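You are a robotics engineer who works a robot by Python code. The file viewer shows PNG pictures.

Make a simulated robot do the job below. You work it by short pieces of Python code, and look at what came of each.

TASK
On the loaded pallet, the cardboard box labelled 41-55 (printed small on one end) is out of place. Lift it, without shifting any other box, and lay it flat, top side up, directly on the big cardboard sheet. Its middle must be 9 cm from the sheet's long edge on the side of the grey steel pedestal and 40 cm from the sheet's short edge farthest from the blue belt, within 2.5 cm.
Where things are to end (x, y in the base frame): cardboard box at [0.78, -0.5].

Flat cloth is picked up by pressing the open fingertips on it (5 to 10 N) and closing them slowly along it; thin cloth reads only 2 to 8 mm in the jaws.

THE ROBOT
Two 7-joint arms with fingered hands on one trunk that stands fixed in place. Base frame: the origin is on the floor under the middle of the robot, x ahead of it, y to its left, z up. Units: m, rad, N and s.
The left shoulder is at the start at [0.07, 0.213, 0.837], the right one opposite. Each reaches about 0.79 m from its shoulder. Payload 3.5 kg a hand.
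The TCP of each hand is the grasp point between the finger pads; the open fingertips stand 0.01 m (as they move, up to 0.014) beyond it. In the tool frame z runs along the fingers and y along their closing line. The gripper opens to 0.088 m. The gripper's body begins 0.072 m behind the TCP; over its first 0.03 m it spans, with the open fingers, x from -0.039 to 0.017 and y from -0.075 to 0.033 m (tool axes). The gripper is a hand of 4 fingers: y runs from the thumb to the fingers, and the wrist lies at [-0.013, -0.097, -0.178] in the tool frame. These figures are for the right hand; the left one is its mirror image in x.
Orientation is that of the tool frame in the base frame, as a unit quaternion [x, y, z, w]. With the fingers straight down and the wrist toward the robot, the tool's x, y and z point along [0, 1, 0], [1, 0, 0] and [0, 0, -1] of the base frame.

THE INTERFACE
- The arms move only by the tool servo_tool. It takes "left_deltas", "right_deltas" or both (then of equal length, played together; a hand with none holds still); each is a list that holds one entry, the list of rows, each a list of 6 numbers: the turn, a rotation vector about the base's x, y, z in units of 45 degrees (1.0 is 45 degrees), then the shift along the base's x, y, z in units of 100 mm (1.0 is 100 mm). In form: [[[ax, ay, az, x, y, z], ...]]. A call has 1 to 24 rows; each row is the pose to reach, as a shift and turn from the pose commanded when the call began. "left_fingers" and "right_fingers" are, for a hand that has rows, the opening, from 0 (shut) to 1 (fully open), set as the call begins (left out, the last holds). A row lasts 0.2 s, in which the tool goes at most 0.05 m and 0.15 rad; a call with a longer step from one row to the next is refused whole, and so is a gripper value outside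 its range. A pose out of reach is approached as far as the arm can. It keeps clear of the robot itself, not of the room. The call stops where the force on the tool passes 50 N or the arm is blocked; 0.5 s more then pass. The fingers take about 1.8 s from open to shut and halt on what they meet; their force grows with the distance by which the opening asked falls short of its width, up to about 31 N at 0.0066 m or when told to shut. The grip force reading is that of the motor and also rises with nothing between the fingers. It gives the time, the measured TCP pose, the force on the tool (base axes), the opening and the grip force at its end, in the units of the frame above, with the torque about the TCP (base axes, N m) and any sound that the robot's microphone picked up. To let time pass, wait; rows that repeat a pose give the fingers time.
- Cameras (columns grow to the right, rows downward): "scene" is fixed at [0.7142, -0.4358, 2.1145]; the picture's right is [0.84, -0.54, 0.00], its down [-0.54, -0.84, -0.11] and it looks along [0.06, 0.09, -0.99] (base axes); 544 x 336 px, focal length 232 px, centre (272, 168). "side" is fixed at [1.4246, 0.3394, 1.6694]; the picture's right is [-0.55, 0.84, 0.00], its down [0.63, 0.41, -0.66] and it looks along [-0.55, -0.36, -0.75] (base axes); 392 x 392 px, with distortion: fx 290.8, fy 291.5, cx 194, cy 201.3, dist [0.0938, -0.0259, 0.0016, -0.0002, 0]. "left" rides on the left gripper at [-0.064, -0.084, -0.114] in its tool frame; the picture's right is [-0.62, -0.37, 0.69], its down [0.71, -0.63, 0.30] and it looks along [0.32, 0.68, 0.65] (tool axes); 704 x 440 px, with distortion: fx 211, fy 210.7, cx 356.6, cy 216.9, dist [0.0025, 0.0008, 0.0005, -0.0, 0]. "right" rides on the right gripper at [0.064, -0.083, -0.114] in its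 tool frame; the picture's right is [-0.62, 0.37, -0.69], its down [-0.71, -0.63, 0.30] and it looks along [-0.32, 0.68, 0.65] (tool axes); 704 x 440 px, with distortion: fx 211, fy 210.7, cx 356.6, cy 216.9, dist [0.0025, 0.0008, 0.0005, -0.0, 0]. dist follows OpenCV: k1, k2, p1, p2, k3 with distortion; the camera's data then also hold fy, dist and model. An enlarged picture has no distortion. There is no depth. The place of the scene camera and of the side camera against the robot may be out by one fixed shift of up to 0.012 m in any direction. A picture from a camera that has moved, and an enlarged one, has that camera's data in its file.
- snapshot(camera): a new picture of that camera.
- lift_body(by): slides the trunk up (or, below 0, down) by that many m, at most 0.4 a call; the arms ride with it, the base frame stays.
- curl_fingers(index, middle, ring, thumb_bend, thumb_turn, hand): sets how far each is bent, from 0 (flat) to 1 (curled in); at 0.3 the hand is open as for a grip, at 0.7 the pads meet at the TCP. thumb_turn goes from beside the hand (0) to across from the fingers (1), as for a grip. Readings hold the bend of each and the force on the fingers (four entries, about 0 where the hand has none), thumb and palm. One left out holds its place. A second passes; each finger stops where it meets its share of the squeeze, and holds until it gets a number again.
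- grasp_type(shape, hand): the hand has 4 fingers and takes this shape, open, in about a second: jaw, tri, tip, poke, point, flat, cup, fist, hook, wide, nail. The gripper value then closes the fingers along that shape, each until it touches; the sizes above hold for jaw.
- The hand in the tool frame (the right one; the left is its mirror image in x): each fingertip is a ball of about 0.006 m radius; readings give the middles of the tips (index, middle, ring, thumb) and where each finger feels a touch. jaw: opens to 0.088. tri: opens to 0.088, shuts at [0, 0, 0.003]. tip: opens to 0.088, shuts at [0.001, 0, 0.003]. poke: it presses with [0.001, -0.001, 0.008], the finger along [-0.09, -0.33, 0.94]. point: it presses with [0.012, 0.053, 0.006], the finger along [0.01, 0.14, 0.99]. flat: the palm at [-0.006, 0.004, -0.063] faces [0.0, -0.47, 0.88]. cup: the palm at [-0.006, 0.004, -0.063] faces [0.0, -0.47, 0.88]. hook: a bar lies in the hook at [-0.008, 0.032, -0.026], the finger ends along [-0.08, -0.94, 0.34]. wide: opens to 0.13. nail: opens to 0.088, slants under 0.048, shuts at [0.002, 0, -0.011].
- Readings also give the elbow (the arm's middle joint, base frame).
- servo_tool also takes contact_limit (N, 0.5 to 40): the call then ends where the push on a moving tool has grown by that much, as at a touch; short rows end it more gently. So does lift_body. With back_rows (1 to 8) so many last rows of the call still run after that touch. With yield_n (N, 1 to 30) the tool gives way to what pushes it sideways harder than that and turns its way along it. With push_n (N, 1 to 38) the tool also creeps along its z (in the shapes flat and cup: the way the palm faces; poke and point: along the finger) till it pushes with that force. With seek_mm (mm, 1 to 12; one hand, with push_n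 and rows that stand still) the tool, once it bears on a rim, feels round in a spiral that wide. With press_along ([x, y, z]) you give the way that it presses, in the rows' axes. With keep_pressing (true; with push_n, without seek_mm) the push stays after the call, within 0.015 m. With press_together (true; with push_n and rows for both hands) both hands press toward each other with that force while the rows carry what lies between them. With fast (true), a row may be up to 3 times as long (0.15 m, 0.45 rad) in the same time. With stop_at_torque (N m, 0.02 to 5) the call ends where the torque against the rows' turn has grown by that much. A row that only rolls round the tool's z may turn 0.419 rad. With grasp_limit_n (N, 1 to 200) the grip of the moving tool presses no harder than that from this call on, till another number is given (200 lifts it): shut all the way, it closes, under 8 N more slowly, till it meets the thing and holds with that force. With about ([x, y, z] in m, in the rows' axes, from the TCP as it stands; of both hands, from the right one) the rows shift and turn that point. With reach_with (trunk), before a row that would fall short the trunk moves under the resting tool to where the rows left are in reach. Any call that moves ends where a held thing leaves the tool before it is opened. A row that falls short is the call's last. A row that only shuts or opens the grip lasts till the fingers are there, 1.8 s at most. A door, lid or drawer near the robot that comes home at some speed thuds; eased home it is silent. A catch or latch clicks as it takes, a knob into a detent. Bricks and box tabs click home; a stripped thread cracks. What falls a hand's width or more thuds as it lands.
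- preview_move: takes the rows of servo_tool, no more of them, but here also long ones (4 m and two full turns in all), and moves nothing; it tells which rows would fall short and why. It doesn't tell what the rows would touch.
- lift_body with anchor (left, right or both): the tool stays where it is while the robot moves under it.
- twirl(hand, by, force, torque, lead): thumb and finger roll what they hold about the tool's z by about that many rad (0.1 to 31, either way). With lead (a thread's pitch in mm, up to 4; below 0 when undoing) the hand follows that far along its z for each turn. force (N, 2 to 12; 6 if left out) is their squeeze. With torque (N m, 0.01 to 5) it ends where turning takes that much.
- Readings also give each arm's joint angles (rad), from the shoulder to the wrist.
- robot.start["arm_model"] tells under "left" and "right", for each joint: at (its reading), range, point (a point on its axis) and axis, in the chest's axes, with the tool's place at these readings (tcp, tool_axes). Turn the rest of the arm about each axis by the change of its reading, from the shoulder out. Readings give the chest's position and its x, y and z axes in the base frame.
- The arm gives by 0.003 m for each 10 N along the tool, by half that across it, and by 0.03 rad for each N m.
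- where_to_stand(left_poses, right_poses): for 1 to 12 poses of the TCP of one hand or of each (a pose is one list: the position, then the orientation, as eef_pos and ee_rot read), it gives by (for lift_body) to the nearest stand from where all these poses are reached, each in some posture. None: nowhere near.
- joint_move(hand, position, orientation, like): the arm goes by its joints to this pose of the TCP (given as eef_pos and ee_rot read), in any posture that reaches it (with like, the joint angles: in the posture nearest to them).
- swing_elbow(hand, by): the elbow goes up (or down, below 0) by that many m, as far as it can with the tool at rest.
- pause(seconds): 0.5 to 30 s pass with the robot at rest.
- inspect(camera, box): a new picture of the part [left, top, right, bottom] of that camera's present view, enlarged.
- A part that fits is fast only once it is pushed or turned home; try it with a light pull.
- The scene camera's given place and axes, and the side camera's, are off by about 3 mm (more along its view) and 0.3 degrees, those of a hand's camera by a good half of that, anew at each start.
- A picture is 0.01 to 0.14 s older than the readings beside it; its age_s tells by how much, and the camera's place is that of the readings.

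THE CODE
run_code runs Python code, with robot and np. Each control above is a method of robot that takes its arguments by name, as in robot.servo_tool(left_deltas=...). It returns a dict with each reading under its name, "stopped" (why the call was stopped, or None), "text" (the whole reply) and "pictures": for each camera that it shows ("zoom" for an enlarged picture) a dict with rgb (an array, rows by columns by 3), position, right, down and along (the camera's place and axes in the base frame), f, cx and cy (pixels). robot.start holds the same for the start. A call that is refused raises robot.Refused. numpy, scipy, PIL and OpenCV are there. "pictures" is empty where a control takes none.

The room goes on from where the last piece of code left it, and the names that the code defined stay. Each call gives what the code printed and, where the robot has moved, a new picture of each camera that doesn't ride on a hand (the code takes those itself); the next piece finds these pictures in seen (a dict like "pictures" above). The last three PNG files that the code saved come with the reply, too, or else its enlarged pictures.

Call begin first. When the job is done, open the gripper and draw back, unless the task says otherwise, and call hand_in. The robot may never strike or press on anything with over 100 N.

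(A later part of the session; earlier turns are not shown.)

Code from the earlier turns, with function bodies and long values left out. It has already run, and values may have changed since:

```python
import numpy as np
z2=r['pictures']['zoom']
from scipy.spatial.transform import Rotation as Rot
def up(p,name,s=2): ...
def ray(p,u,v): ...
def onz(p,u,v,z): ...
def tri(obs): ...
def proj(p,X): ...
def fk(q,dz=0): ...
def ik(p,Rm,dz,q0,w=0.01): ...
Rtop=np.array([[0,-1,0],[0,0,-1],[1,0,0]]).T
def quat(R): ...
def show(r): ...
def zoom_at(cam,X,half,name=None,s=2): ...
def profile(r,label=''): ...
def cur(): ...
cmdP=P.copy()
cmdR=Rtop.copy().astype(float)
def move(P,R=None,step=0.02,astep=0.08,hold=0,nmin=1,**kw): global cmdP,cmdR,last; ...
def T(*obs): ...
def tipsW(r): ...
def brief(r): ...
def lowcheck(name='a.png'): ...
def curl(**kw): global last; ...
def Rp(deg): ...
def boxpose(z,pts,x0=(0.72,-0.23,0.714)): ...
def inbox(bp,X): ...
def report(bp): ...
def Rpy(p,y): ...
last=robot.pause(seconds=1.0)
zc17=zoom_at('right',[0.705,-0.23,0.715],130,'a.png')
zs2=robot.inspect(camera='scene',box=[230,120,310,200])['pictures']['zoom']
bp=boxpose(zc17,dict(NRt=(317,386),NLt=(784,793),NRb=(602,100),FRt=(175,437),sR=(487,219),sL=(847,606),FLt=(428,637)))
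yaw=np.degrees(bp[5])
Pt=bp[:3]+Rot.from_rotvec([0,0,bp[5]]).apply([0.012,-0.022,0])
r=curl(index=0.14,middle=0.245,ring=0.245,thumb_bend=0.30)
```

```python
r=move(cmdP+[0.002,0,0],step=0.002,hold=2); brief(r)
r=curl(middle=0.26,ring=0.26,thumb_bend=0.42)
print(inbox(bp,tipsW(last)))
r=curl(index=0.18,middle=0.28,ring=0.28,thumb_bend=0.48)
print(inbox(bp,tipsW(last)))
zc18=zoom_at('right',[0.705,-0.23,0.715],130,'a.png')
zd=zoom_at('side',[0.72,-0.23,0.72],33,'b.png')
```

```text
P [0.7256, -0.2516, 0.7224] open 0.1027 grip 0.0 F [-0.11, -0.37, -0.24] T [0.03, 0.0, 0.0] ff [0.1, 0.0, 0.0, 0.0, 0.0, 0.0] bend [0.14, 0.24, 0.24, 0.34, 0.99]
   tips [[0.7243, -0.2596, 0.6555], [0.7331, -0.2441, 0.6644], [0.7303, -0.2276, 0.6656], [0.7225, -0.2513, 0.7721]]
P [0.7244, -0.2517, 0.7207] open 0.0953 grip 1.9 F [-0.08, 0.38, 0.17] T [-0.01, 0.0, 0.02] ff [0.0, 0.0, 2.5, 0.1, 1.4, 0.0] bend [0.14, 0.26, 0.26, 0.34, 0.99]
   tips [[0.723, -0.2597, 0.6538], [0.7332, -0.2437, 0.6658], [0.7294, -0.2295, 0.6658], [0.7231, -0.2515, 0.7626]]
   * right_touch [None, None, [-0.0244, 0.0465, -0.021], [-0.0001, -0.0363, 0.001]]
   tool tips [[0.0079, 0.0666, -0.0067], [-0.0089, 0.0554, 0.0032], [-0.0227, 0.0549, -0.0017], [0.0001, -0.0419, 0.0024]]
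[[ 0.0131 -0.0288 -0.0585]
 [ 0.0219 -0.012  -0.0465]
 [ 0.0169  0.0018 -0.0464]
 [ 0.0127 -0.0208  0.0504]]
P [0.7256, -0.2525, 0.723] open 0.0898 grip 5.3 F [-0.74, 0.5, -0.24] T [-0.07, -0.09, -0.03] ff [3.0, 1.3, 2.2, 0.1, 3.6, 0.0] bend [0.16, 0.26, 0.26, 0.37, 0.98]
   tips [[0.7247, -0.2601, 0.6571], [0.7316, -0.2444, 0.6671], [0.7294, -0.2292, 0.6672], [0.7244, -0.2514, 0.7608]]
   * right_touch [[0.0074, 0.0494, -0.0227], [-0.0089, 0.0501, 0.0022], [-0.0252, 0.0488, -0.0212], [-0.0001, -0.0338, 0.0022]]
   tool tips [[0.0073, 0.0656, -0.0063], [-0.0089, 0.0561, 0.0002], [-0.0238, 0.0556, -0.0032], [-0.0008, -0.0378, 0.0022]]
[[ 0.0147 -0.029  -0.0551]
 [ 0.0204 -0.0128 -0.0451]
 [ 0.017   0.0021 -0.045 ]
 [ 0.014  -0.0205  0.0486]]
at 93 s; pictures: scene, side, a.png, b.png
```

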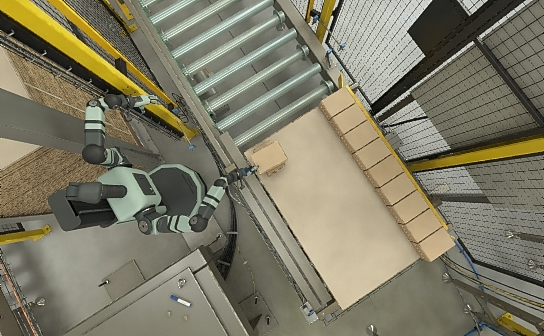

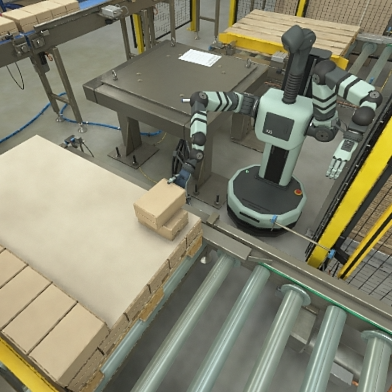

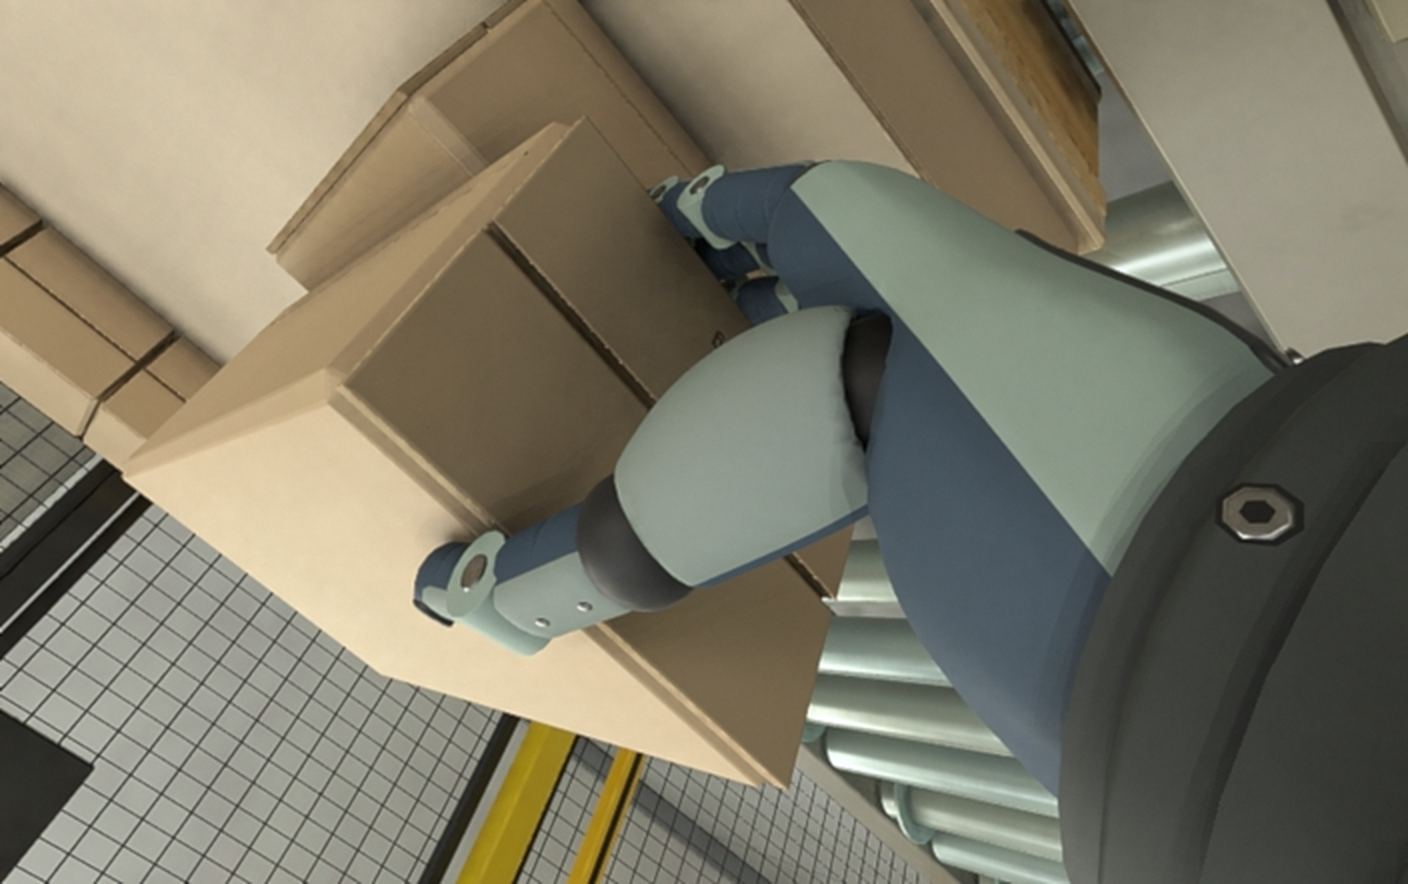

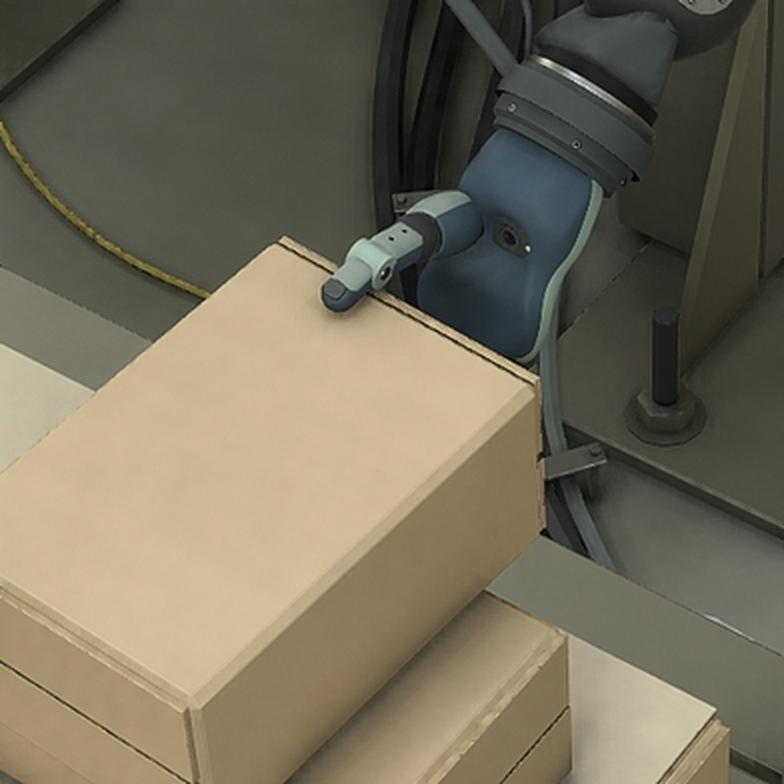

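```python
r=curl(index=0.20,middle=0.36,ring=0.36,thumb_bend=0.7)
last=robot.pause(seconds=1.0); brief(last); print(last['right_fingertips'])
print(inbox(bp,tipsW(last)))
lowcheck(None)
zc18=zoom_at('right',[0.705,-0.23,0.715],130,'a.png')
zd=zoom_at('side',[0.72,-0.23,0.72],33,'b.png')
```

```text
P [0.7257, -0.2527, 0.7207] open 0.0862 grip 20.5 F [-0.36, 0.1, -1.75] T [-0.36, 0.22, -0.04] ff [5.8, 10.9, 7.2, 0.1, 17.4, 0.0] bend [0.21, 0.3, 0.3, 0.42, 0.97]
   tips [[0.7274, -0.261, 0.6604], [0.7328, -0.2444, 0.6698], [0.7306, -0.231, 0.6703], [0.7249, -0.2532, 0.7615]]
   * right_touch [[0.0073, 0.0453, -0.0206], [-0.009, 0.0473, 0.0015], [-0.0227, 0.047, -0.0006], [0.0014, -0.0386, -0.0041]]
   tool tips [[0.0074, 0.0604, -0.0026], [-0.0094, 0.0512, 0.0023], [-0.0226, 0.0502, -0.0009], [0.001, -0.0407, 0.0026]]
P [0.7266, -0.2524, 0.723] open 0.0867 grip 24.8 F [-0.54, -0.01, -2.06] T [-0.39, 0.11, -0.07] ff [6.7, 11.9, 8.3, 0.0, 21.8, 0.1] bend [0.21, 0.29, 0.3, 0.46, 0.97]
   tips [[0.7281, -0.2597, 0.662], [0.7339, -0.2443, 0.6711], [0.7324, -0.2294, 0.672], [0.7256, -0.2527, 0.7638]]
   * right_touch [[0.0074, 0.0465, -0.0205], [-0.0081, 0.0476, 0.0027], [-0.0227, 0.0477, -0.0015], [0.0024, -0.0362, -0.0095]]
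[[0.0063, 0.061, -0.0033], [-0.0094, 0.0522, 0.002], [-0.0241, 0.0508, -0.0005], [0.001, -0.0407, 0.0026]]
[[ 0.0182 -0.0284 -0.0502]
 [ 0.0227 -0.0125 -0.0412]
 [ 0.02    0.0022 -0.0402]
 [ 0.0153 -0.0217  0.0515]]
label56 -3.09 2.68 0.879 shift [ 0.0045 -0.0007  0.    ]
layer 0.14 0.3 0.948 shift [0.0002 0.0003 0.    ]
at 95 s; pictures: scene, side, a.png, b.png
```

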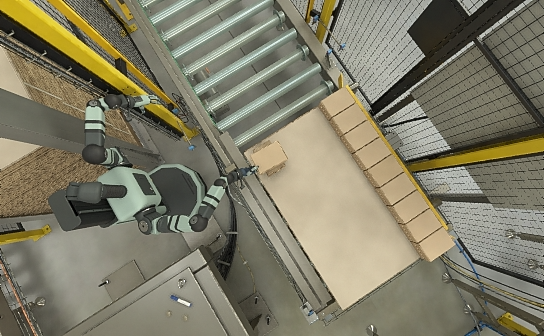

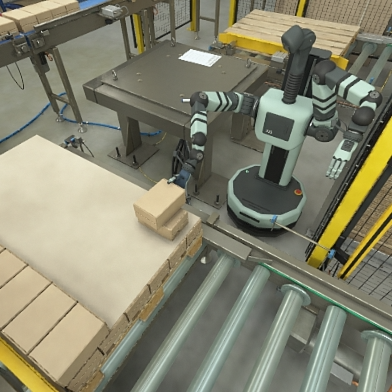

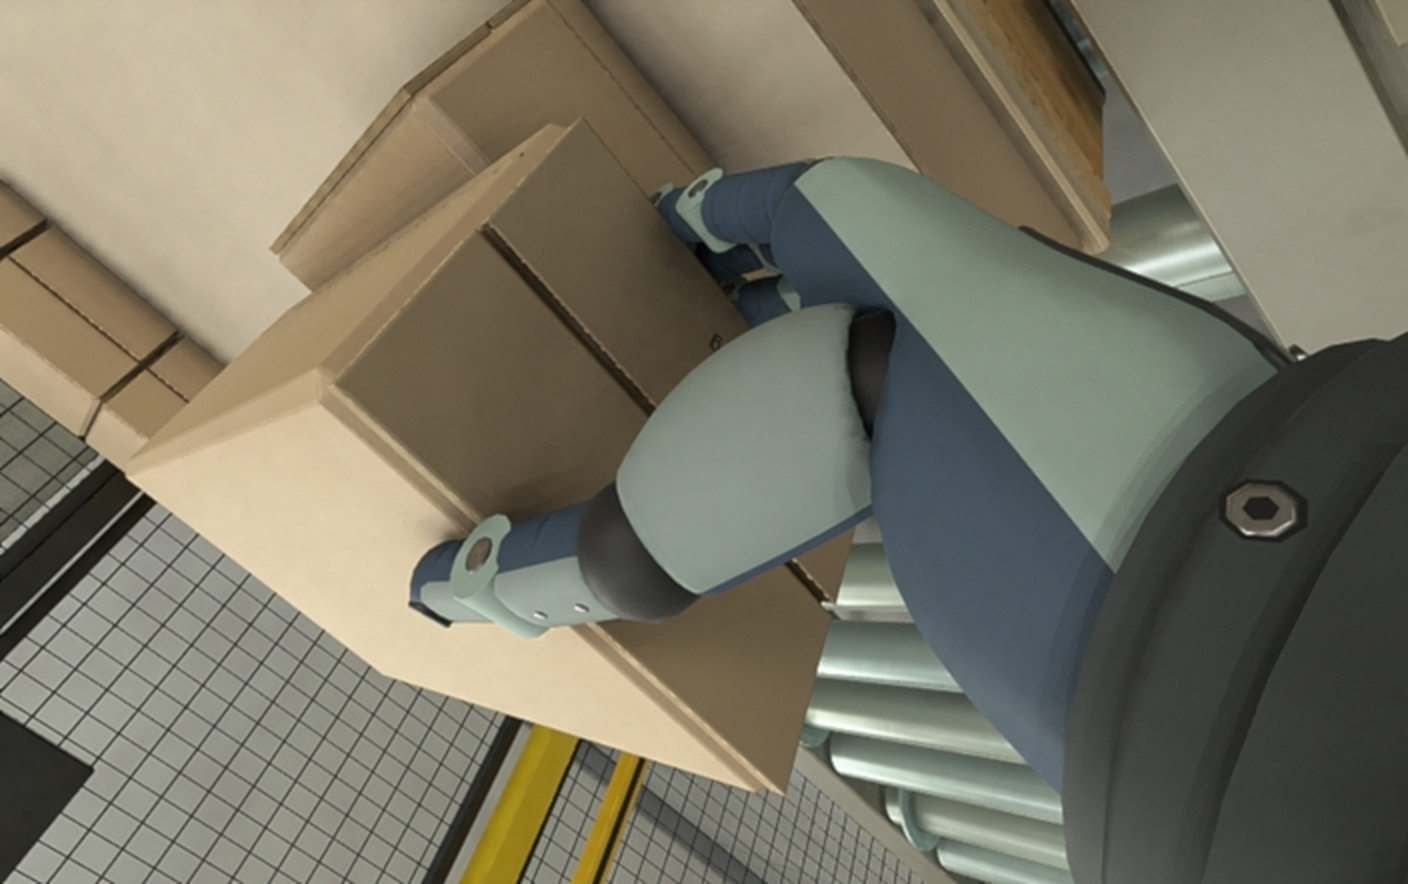

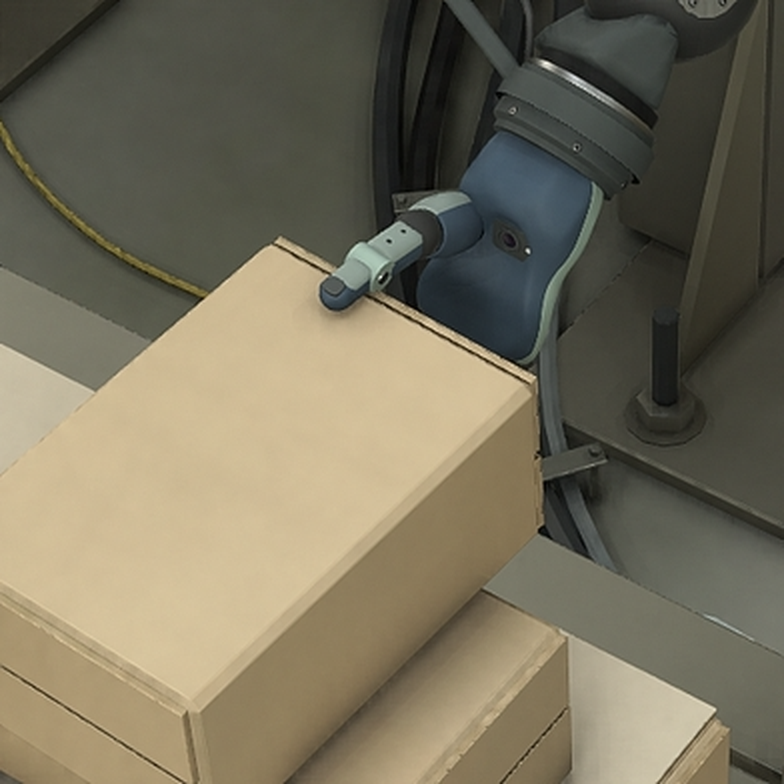

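```python
P0=cmdP.copy(); print(P0)
def safe(r):
    t=r.get('right_touch'); 
    return t is not None and t[3] is not None
for dz,p in [(0.004,6),(0.008,7.5),(0.011,9)]:
    r=move(P0+[0,0,dz],Rpy(p,yaw),step=0.002,hold=2); brief(r); print('   ',r['right_fingertips'],Rot.from_matrix(cur()[1]@Rtop.T).as_euler('ZYX',degrees=True))
    if not safe(r): break
lowcheck(None)
zc19=zoom_at('right',[0.705,-0.23,0.725],130,'a.png')
zd=zoom_at('side',[0.80,-0.23,0.70],45,'b.png')
```

```text
[ 0.7244 -0.2528  0.7215]
P [0.7254, -0.2539, 0.7233] open 0.0866 grip 24.3 F [-0.06, -0.17, -6.69] T [-0.29, 0.37, 0.04] ff [7.2, 12.2, 8.3, 0.0, 20.2, 0.0] bend [0.2, 0.29, 0.3, 0.46, 0.97]
   tips [[0.7271, -0.2609, 0.6623], [0.7326, -0.2445, 0.6717], [0.7304, -0.2306, 0.6717], [0.7239, -0.2552, 0.7631]]
   * right_touch [[0.0077, 0.0467, -0.0213], [-0.01, 0.0483, 0.0022], [-0.0248, 0.0479, -0.0013], [0.0017, -0.0374, -0.0083]]
    [[0.0063, 0.061, -0.0033], [-0.0104, 0.0519, 0.0017], [-0.0241, 0.0515, -0.0016], [0.0018, -0.0398, 0.0022]] [-4.6834 -5.1829 -0.4768]
P [0.7258, -0.2515, 0.7276] open 0.0869 grip 23.6 F [0.25, -0.47, -9.71] T [-0.09, 0.78, 0.01] ff [8.6, 12.3, 7.8, 0.1, 17.8, 0.0] bend [0.19, 0.29, 0.29, 0.47, 0.96]
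   tips [[0.7286, -0.2568, 0.665], [0.7326, -0.2418, 0.6755], [0.7316, -0.2285, 0.6758], [0.7231, -0.2535, 0.7682]]
   * right_touch [[0.0072, 0.0467, -0.0226], [-0.0103, 0.049, 0.002], [-0.0245, 0.0485, -0.0005], [0.0029, -0.0358, -0.0083]]
    [[0.0049, 0.0626, -0.0035], [-0.0104, 0.0524, 0.0004], [-0.0235, 0.0519, -0.0017], [0.0023, -0.0406, 0.0018]] [-4.7569 -6.1462 -0.1465]
P [0.7258, -0.252, 0.7306] open 0.0869 grip 23.7 F [-0.02, 0.02, -9.99] T [-0.14, 0.77, 0.0] ff [8.8, 12.3, 7.9, 0.0, 17.9, 0.0] bend [0.19, 0.29, 0.29, 0.47, 0.96]
   tips [[0.73, -0.2577, 0.6681], [0.7347, -0.2429, 0.6782], [0.7328, -0.2293, 0.6788], [0.7221, -0.2537, 0.7711]]
   * right_touch [[0.0071, 0.0471, -0.0223], [-0.0102, 0.0495, 0.0011], [-0.0241, 0.0478, -0.0001], [0.0033, -0.0361, -0.009]]
    [[0.0049, 0.0626, -0.0035], [-0.0102, 0.0529, 0.0012], [-0.0235, 0.0519, -0.0017], [0.0023, -0.0406, 0.0018]] [-4.7999 -7.4759 -0.3758]
label56 -3.1 2.63 0.873 shift [ 0.0044 -0.0008  0.    ]
layer 0.16 0.3 0.943 shift [0.0002 0.0003 0.    ]
at 99 s; pictures: scene, side, a.png, b.png
```

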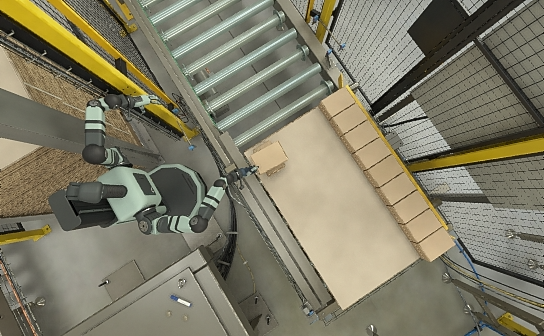

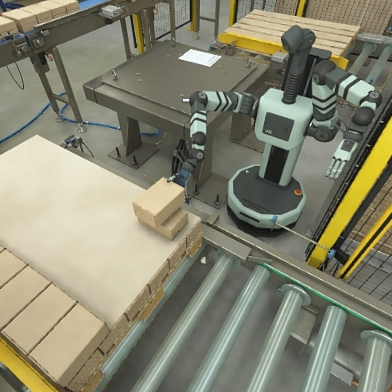

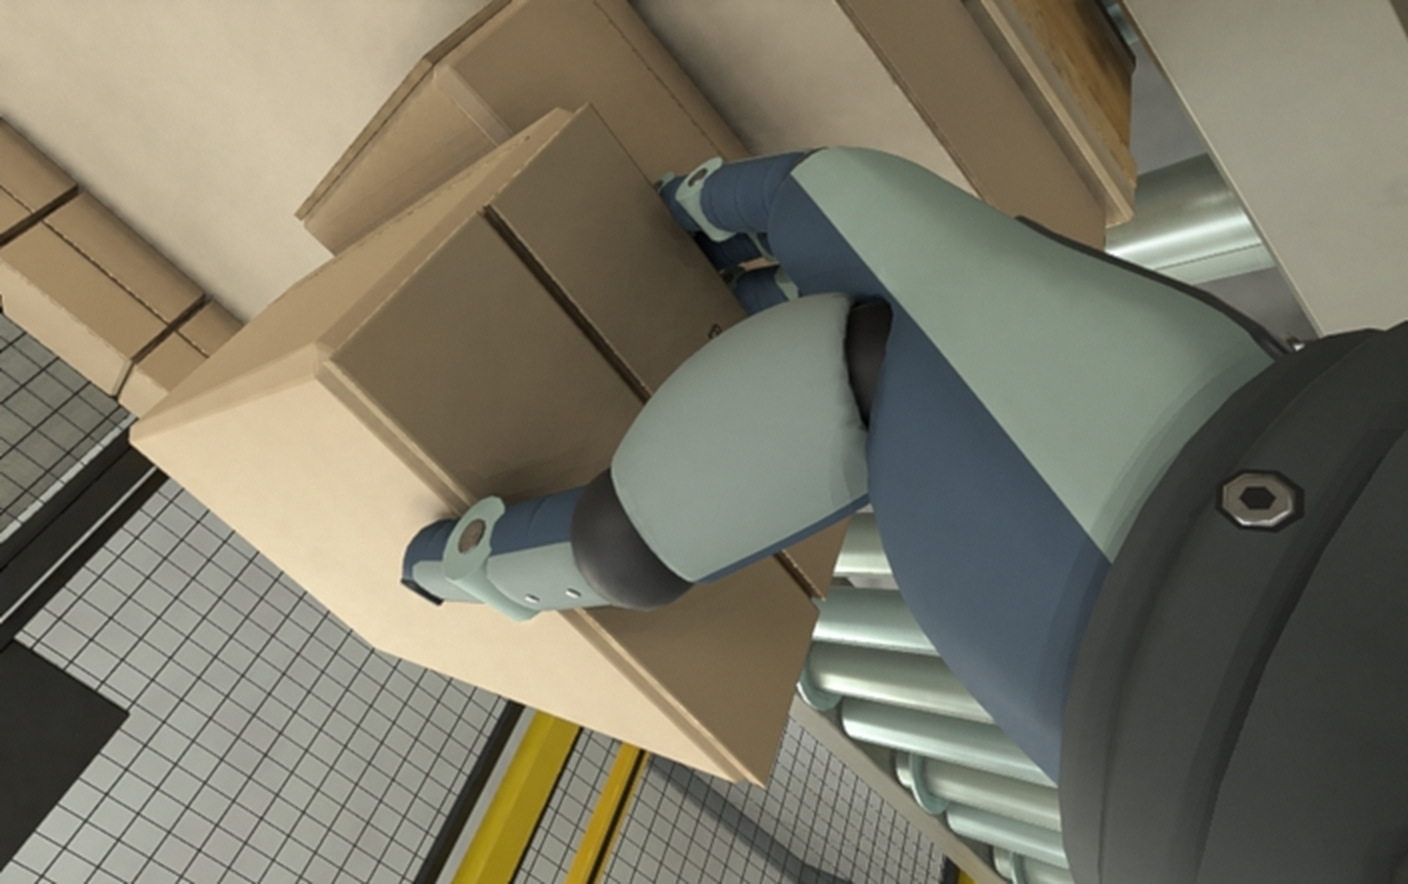

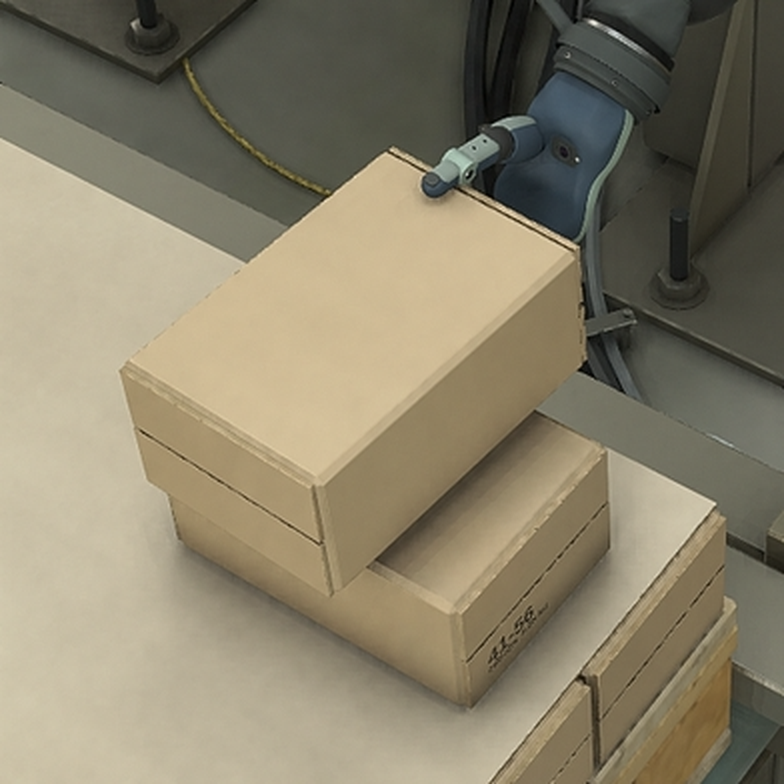

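```python
r=move(P0+[0,0,0.017],Rpy(10,yaw),step=0.002,hold=2); brief(r); print('   ',r['right_fingertips'])
last=robot.pause(seconds=5); brief(last); print('   ',last['right_fingertips'])
if last['right_mean force'][2]<-9 and last['right_touch'][3][2]<-0.005:
    r=move(P0+[0,-0.02,0.017],step=0.004,hold=2); brief(r); print('   ',r['right_fingertips'])
zc20=zoom_at('right',np.array(last['right_eef_pos'])+[-0.0208,0.022,-0.0056],130,'a.png')
zd=zoom_at('side',[0.80,-0.23,0.70],45,'b.png')
```

```text
P [0.7247, -0.2511, 0.7386] open 0.0869 grip 22.8 F [0.12, 0.14, -9.84] T [-0.1, 0.8, 0.0] ff [8.7, 12.2, 7.9, 0.1, 17.8, 0.0] bend [0.19, 0.29, 0.29, 0.47, 0.96]
   tips [[0.7315, -0.2568, 0.6763], [0.7358, -0.2419, 0.6867], [0.7339, -0.2284, 0.6871], [0.7195, -0.2535, 0.777]]
   * right_touch [[0.0067, 0.0465, -0.0216], [-0.0105, 0.0491, 0.0025], [-0.0237, 0.0485, -0.0007], [0.0031, -0.0362, -0.0094]]
    [[0.0049, 0.0626, -0.0035], [-0.0102, 0.0529, 0.0012], [-0.0235, 0.0519, -0.0017], [0.0029, -0.0387, 0.0017]]
P [0.7248, -0.2509, 0.7387] open 0.0869 grip 23.6 F [-0.13, 0.05, -9.54] T [-0.11, 0.82, -0.02] ff [8.7, 12.1, 7.9, 0.0, 17.9, 0.0] bend [0.19, 0.29, 0.29, 0.47, 0.96]
   tips [[0.7316, -0.2566, 0.6764], [0.7358, -0.2417, 0.6868], [0.7339, -0.2282, 0.6872], [0.72, -0.2532, 0.7781]]
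   * right_touch [[0.0069, 0.0474, -0.0218], [-0.0096, 0.0483, 0.002], [-0.0234, 0.0483, -0.0009], [0.0028, -0.0353, -0.0085]]
    [[0.0049, 0.0626, -0.0035], [-0.0102, 0.0529, 0.0012], [-0.0235, 0.0519, -0.0017], [0.0028, -0.0396, 0.0022]]
P [0.7238, -0.2728, 0.74] open 0.0869 grip 23.4 F [-0.06, 0.24, -9.85] T [-0.12, 0.79, 0.04] ff [8.5, 12.2, 8.0, 0.0, 18.0, 0.0] bend [0.19, 0.29, 0.29, 0.47, 0.96]
   tips [[0.7306, -0.2785, 0.6777], [0.7348, -0.2636, 0.6881], [0.7329, -0.2501, 0.6885], [0.7192, -0.2751, 0.7787]]
   * right_touch [[0.0071, 0.0466, -0.0219], [-0.0094, 0.0486, 0.002], [-0.0239, 0.0479, -0.0012], [0.0026, -0.036, -0.009]]
    [[0.0049, 0.0626, -0.0035], [-0.0102, 0.0529, 0.0012], [-0.0235, 0.0519, -0.0017], [0.0028, -0.0389, 0.0023]]
at 107 s; pictures: scene, side, a.png, b.png
```

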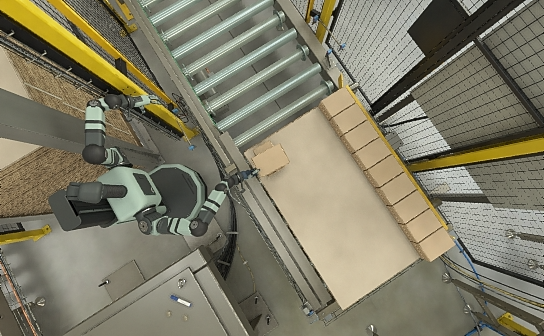

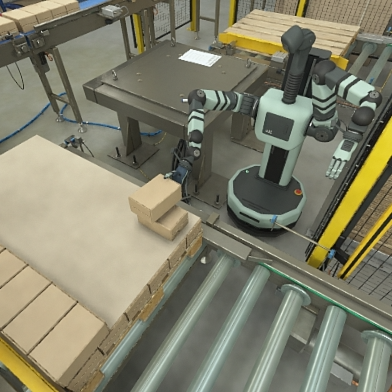

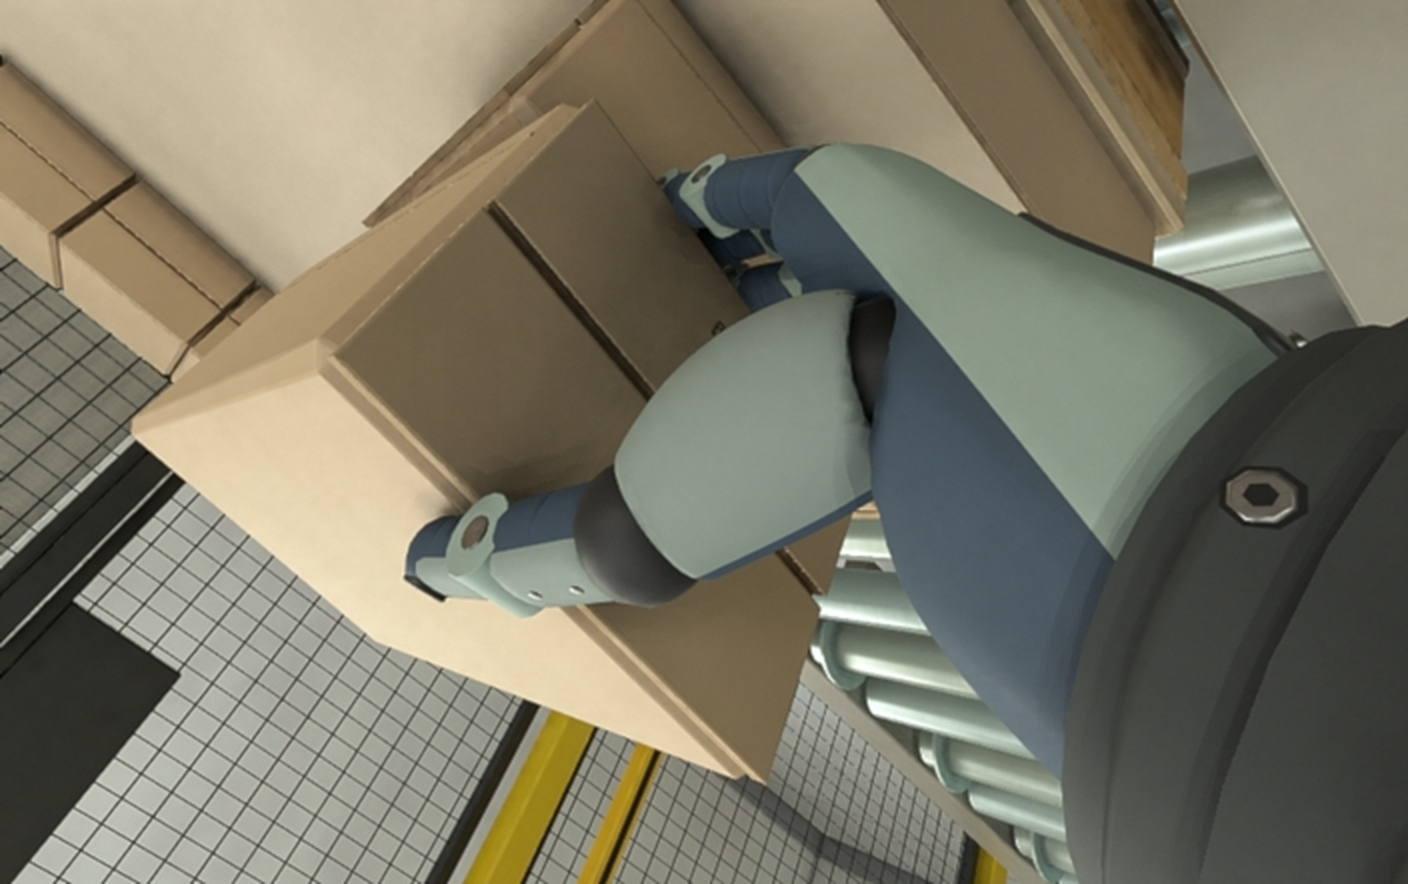

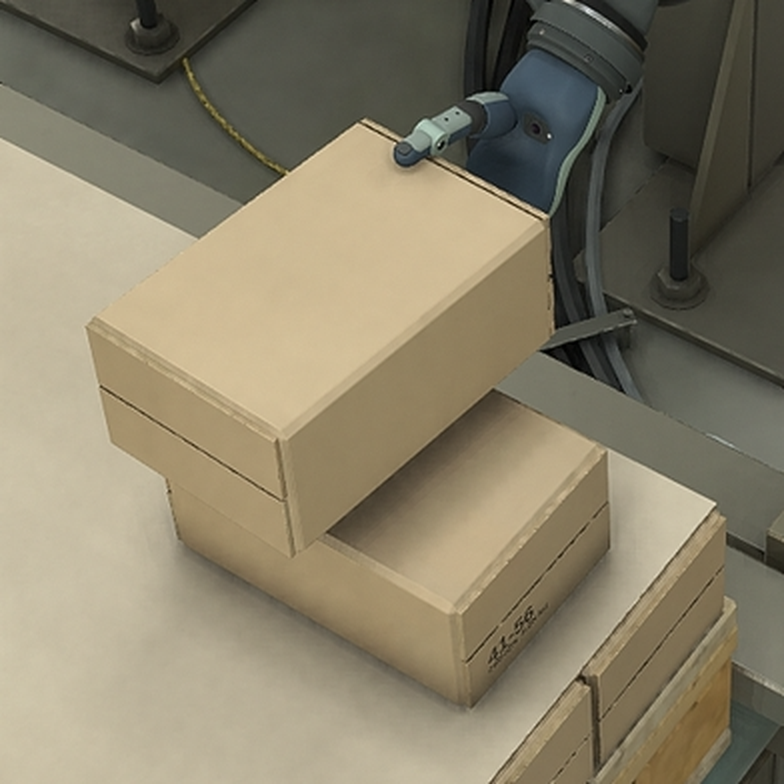

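```python
bp=boxpose(zc20,dict(NRt=(333,355),NLt=(767,784),NRb=(594,99),FRt=(131,428),sR=(491,203),sL=(817,600),FLt=(376,643))); report(bp)
Pc,Rc=cur()
B_p=Rc.T@(bp[:3]-Pc); B_R=Rc.T@Rot.from_rotvec(bp[3:]).as_matrix()
def smove(P,R=None,n=24,**kw):
    global last,cmdP,cmdR
    if R is None: R=cmdR
    P=np.array(P,float); d=P-cmdP; rv=Rot.from_matrix(R@cmdR.T).as_rotvec()
    ss=[0.5-0.5*np.cos(np.pi*i/n) for i in range(1,n+1)]
    rows=[np.r_[rv*s/(np.pi/4),d*s*10].tolist() for s in ss]
    last=robot.servo_tool(right_deltas=[rows],**kw)
    if last['stopped']:
        print('STOPPED',last['stopped']); cmdP,cmdR=cur()
    else: cmdP,cmdR=P.copy(),np.array(R,float)
    return last
def ok(r): return (not r['stopped']) and r['right_wrist_force'][2]<-8 and r['right_touch'][3] is not None and r['right_touch'][3][2]<-0.004
r=smove(cmdP+[-0.005,-0.01,0.006],Rpy(16,yaw),n=12); brief(r)
if ok(r):
    r=smove([0.70,-0.41,0.744],Rpy(16,-2),n=24); brief(r)
if ok(r):
    r=smove([0.665,-0.522,0.70],Rpy(16,0),n=24); brief(r)
R3=robot.snapshot(camera='right')['pictures']['right']; up(R3,'a.png')
zd=zoom_at('side',[0.76,-0.45,0.65],60,'b.png')
```

```text
face centre [ 0.7144 -0.2522  0.7297] rot deg [ 2.3 -3.2 -5.1] rms 2.3
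tips in box [[0.0157, -0.0268, -0.0518], [0.0191, -0.0113, -0.0423], [0.016, 0.002, -0.0422], [0.0094, -0.0203, 0.0495]]
NRb [ 0.7113 -0.3129  0.6852]
NLb [ 0.7223 -0.1885  0.6904]
FRb [ 0.8982 -0.3299  0.6952]
FLb [ 0.9093 -0.2055  0.7004] centre [ 0.8079 -0.2607  0.7347]
P [0.7195, -0.2826, 0.745] open 0.087 grip 23.2 F [0.1, -0.2, -9.3] T [-0.11, 0.8, 0.01] ff [8.7, 12.2, 7.9, 0.0, 18.0, 0.1] bend [0.19, 0.29, 0.29, 0.47, 0.96]
   tips [[0.7327, -0.2886, 0.6838], [0.7359, -0.2737, 0.6944], [0.7339, -0.2602, 0.6946], [0.7109, -0.2847, 0.7831]]
   * right_touch [[0.0074, 0.0468, -0.022], [-0.0101, 0.0489, 0.0015], [-0.0236, 0.0482, -0.0008], [0.0032, -0.0357, -0.0093]]
P [0.6984, -0.4084, 0.7442] open 0.087 grip 23.4 F [-0.4, 0.5, -9.5] T [-0.12, 0.79, -0.04] ff [8.7, 12.2, 7.8, 0.0, 18.1, 0.1] bend [0.19, 0.28, 0.29, 0.47, 0.96]
   tips [[0.7123, -0.4136, 0.6831], [0.7147, -0.3986, 0.6938], [0.7121, -0.3852, 0.694], [0.6897, -0.411, 0.7822]]
   * right_touch [[0.0066, 0.0475, -0.0216], [-0.0103, 0.0498, 0.0025], [-0.024, 0.0478, -0.0004], [0.0034, -0.0365, -0.0086]]
P [0.6644, -0.5208, 0.7009] open 0.087 grip 23.4 F [0.5, 0.0, -9.3] T [-0.19, 0.79, 0.0] ff [8.7, 12.3, 7.7, 0.1, 18.2, 0.1] bend [0.19, 0.28, 0.29, 0.47, 0.96]
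   tips [[0.6781, -0.5254, 0.6397], [0.68, -0.5103, 0.6504], [0.6769, -0.497, 0.6506], [0.656, -0.5238, 0.7389]]
   * right_touch [[0.0072, 0.0472, -0.0228], [-0.0097, 0.0502, 0.0019], [-0.0245, 0.0475, -0.0006], [0.0036, -0.0364, -0.009]]
at 121 s; pictures: scene, side, a.png, b.png
```

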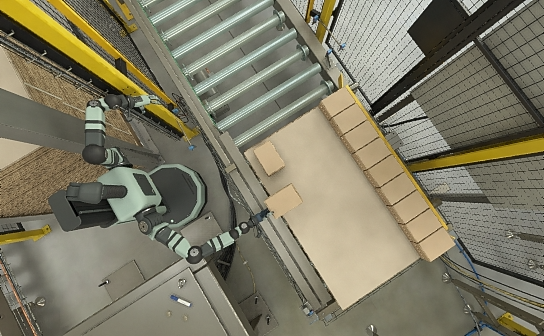

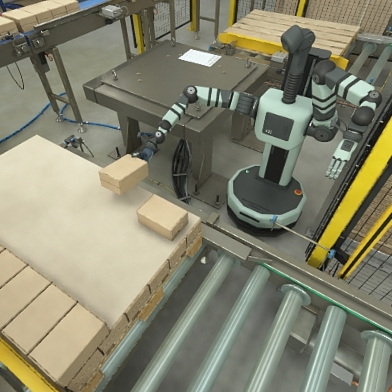

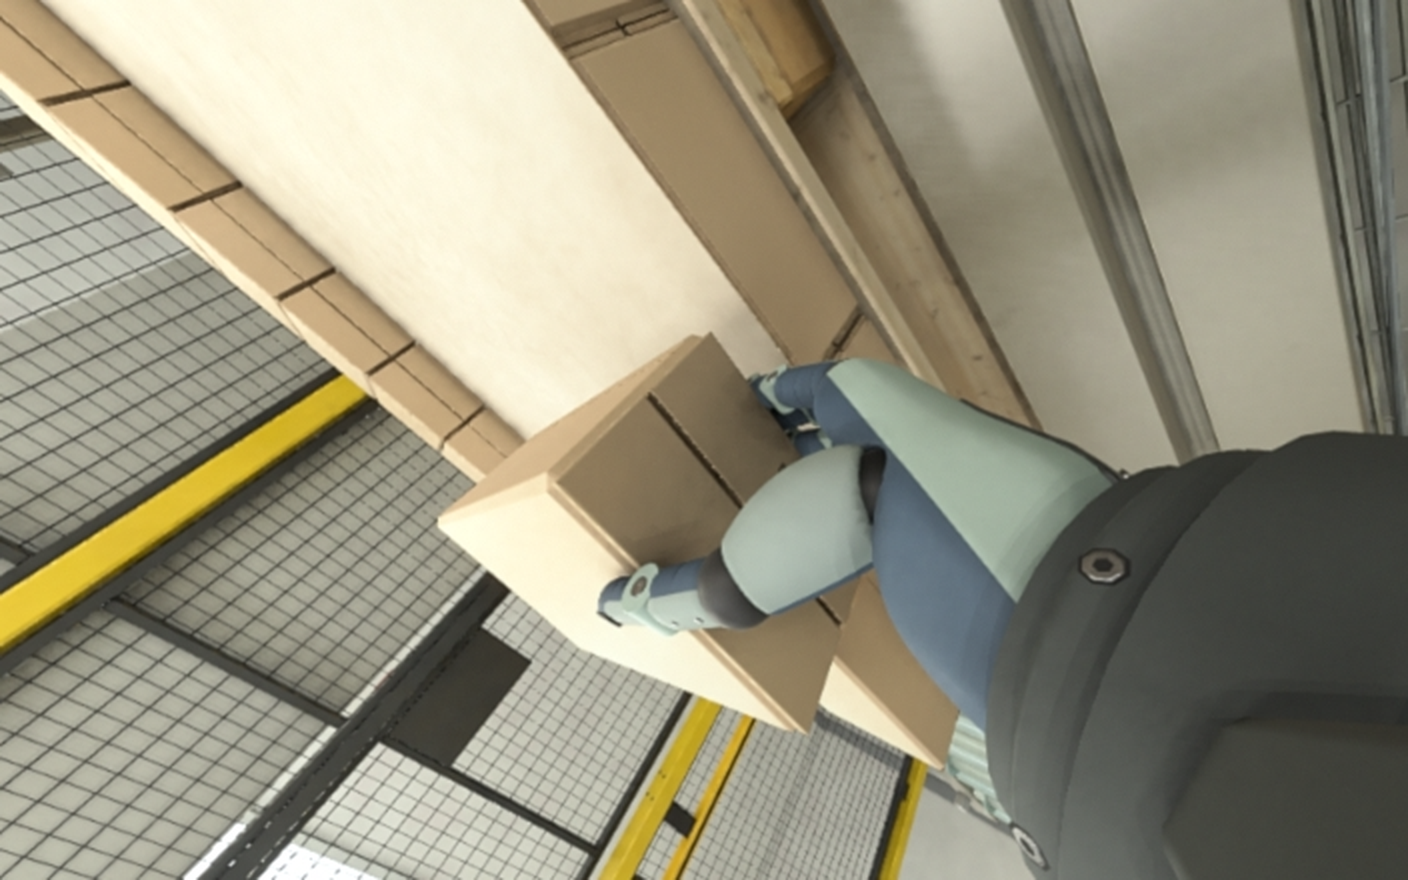

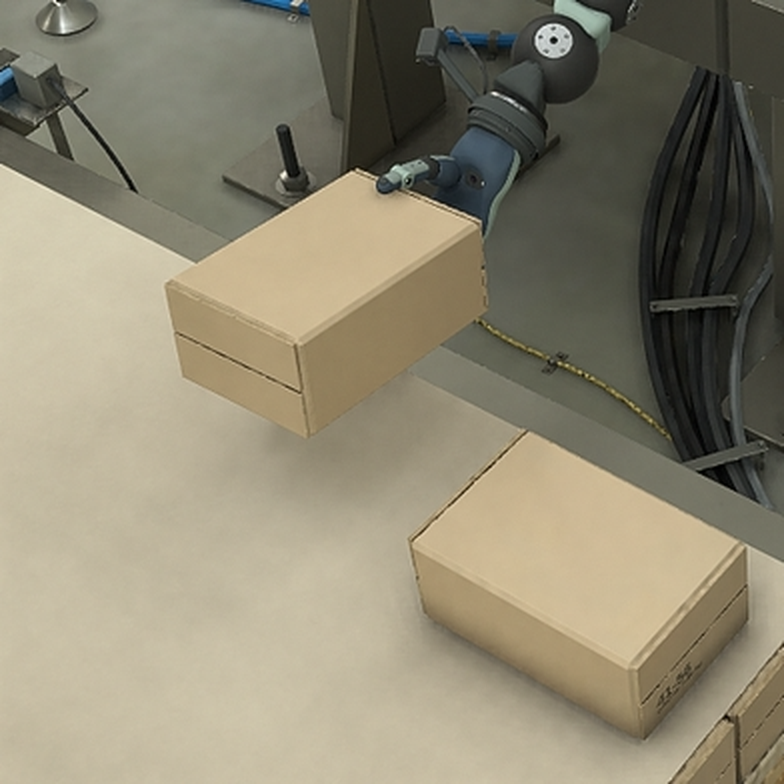

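```python
for u,v in [(523,0),(700,250),(788,362)]: print('edge',onz(R3,u/2,v/2,0.586))
def boxnow():
    Pc,Rc=cur(); return np.r_[Pc+Rc@B_p,Rot.from_matrix(Rc@B_R).as_rotvec()]
b=boxnow(); print(b[:3],np.degrees(b[3:]))
Pc,Rc=cur()
sagR=Rc@cmdR.T
Rwant=Rot.from_rotvec([0,-np.radians(0.5),0]).as_matrix()@B_R.T
Pwant=np.array([0.651,-0.502,0.586+0.042+0.015])-Rwant@B_p
print(Pwant,Rot.from_matrix(Rwant@Rtop.T).as_euler('ZYX',degrees=True),np.degrees(Rot.from_matrix(sagR).as_rotvec()))
r=smove(Pwant,sagR.T@Rwant,n=20); brief(r)
b=boxnow(); print(b[:3],np.degrees(b[3:]))
R4=robot.snapshot(camera='right')['pictures']['right']; up(R4,'a.png')
zc21=zoom_at('right',np.array(last['right_eef_pos'])+[-0.0208,0.022,-0.0056],130,'b.png')
zd=zoom_at('side',[0.74,-0.5,0.63],40,'c.png')
```

```text
edge [ 0.6947 -0.7042  0.586 ]
edge [ 0.6985 -0.5866  0.586 ]
edge [ 0.6954 -0.5113  0.586 ]
[ 0.6545 -0.501   0.6897] [ 2.8568 -8.9929 -0.3078]
[ 0.6627 -0.5212  0.6536] [ 0.7711 -7.2948 -2.5603] [ 0.2917  0.1936 -0.0169]
P [0.6615, -0.5202, 0.654] open 0.087 grip 22.8 F [-1.0, 0.8, -8.9] T [-0.19, 0.77, 0.01] ff [8.1, 12.3, 8.0, 0.0, 17.9, 0.0] bend [0.19, 0.28, 0.29, 0.47, 0.96]
   tips [[0.6662, -0.5282, 0.5918], [0.6695, -0.5126, 0.6013], [0.6664, -0.4993, 0.6012], [0.6587, -0.5211, 0.693]]
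   * right_touch [[0.0066, 0.0475, -0.0224], [-0.0097, 0.0504, 0.0019], [-0.0241, 0.0488, -0.0005], [0.003, -0.036, -0.0085]]
[ 0.6499 -0.501   0.6432] [-0.3478 -0.646  -0.1661]
at 125 s; pictures: scene, side, a.png, b.png, c.png
```

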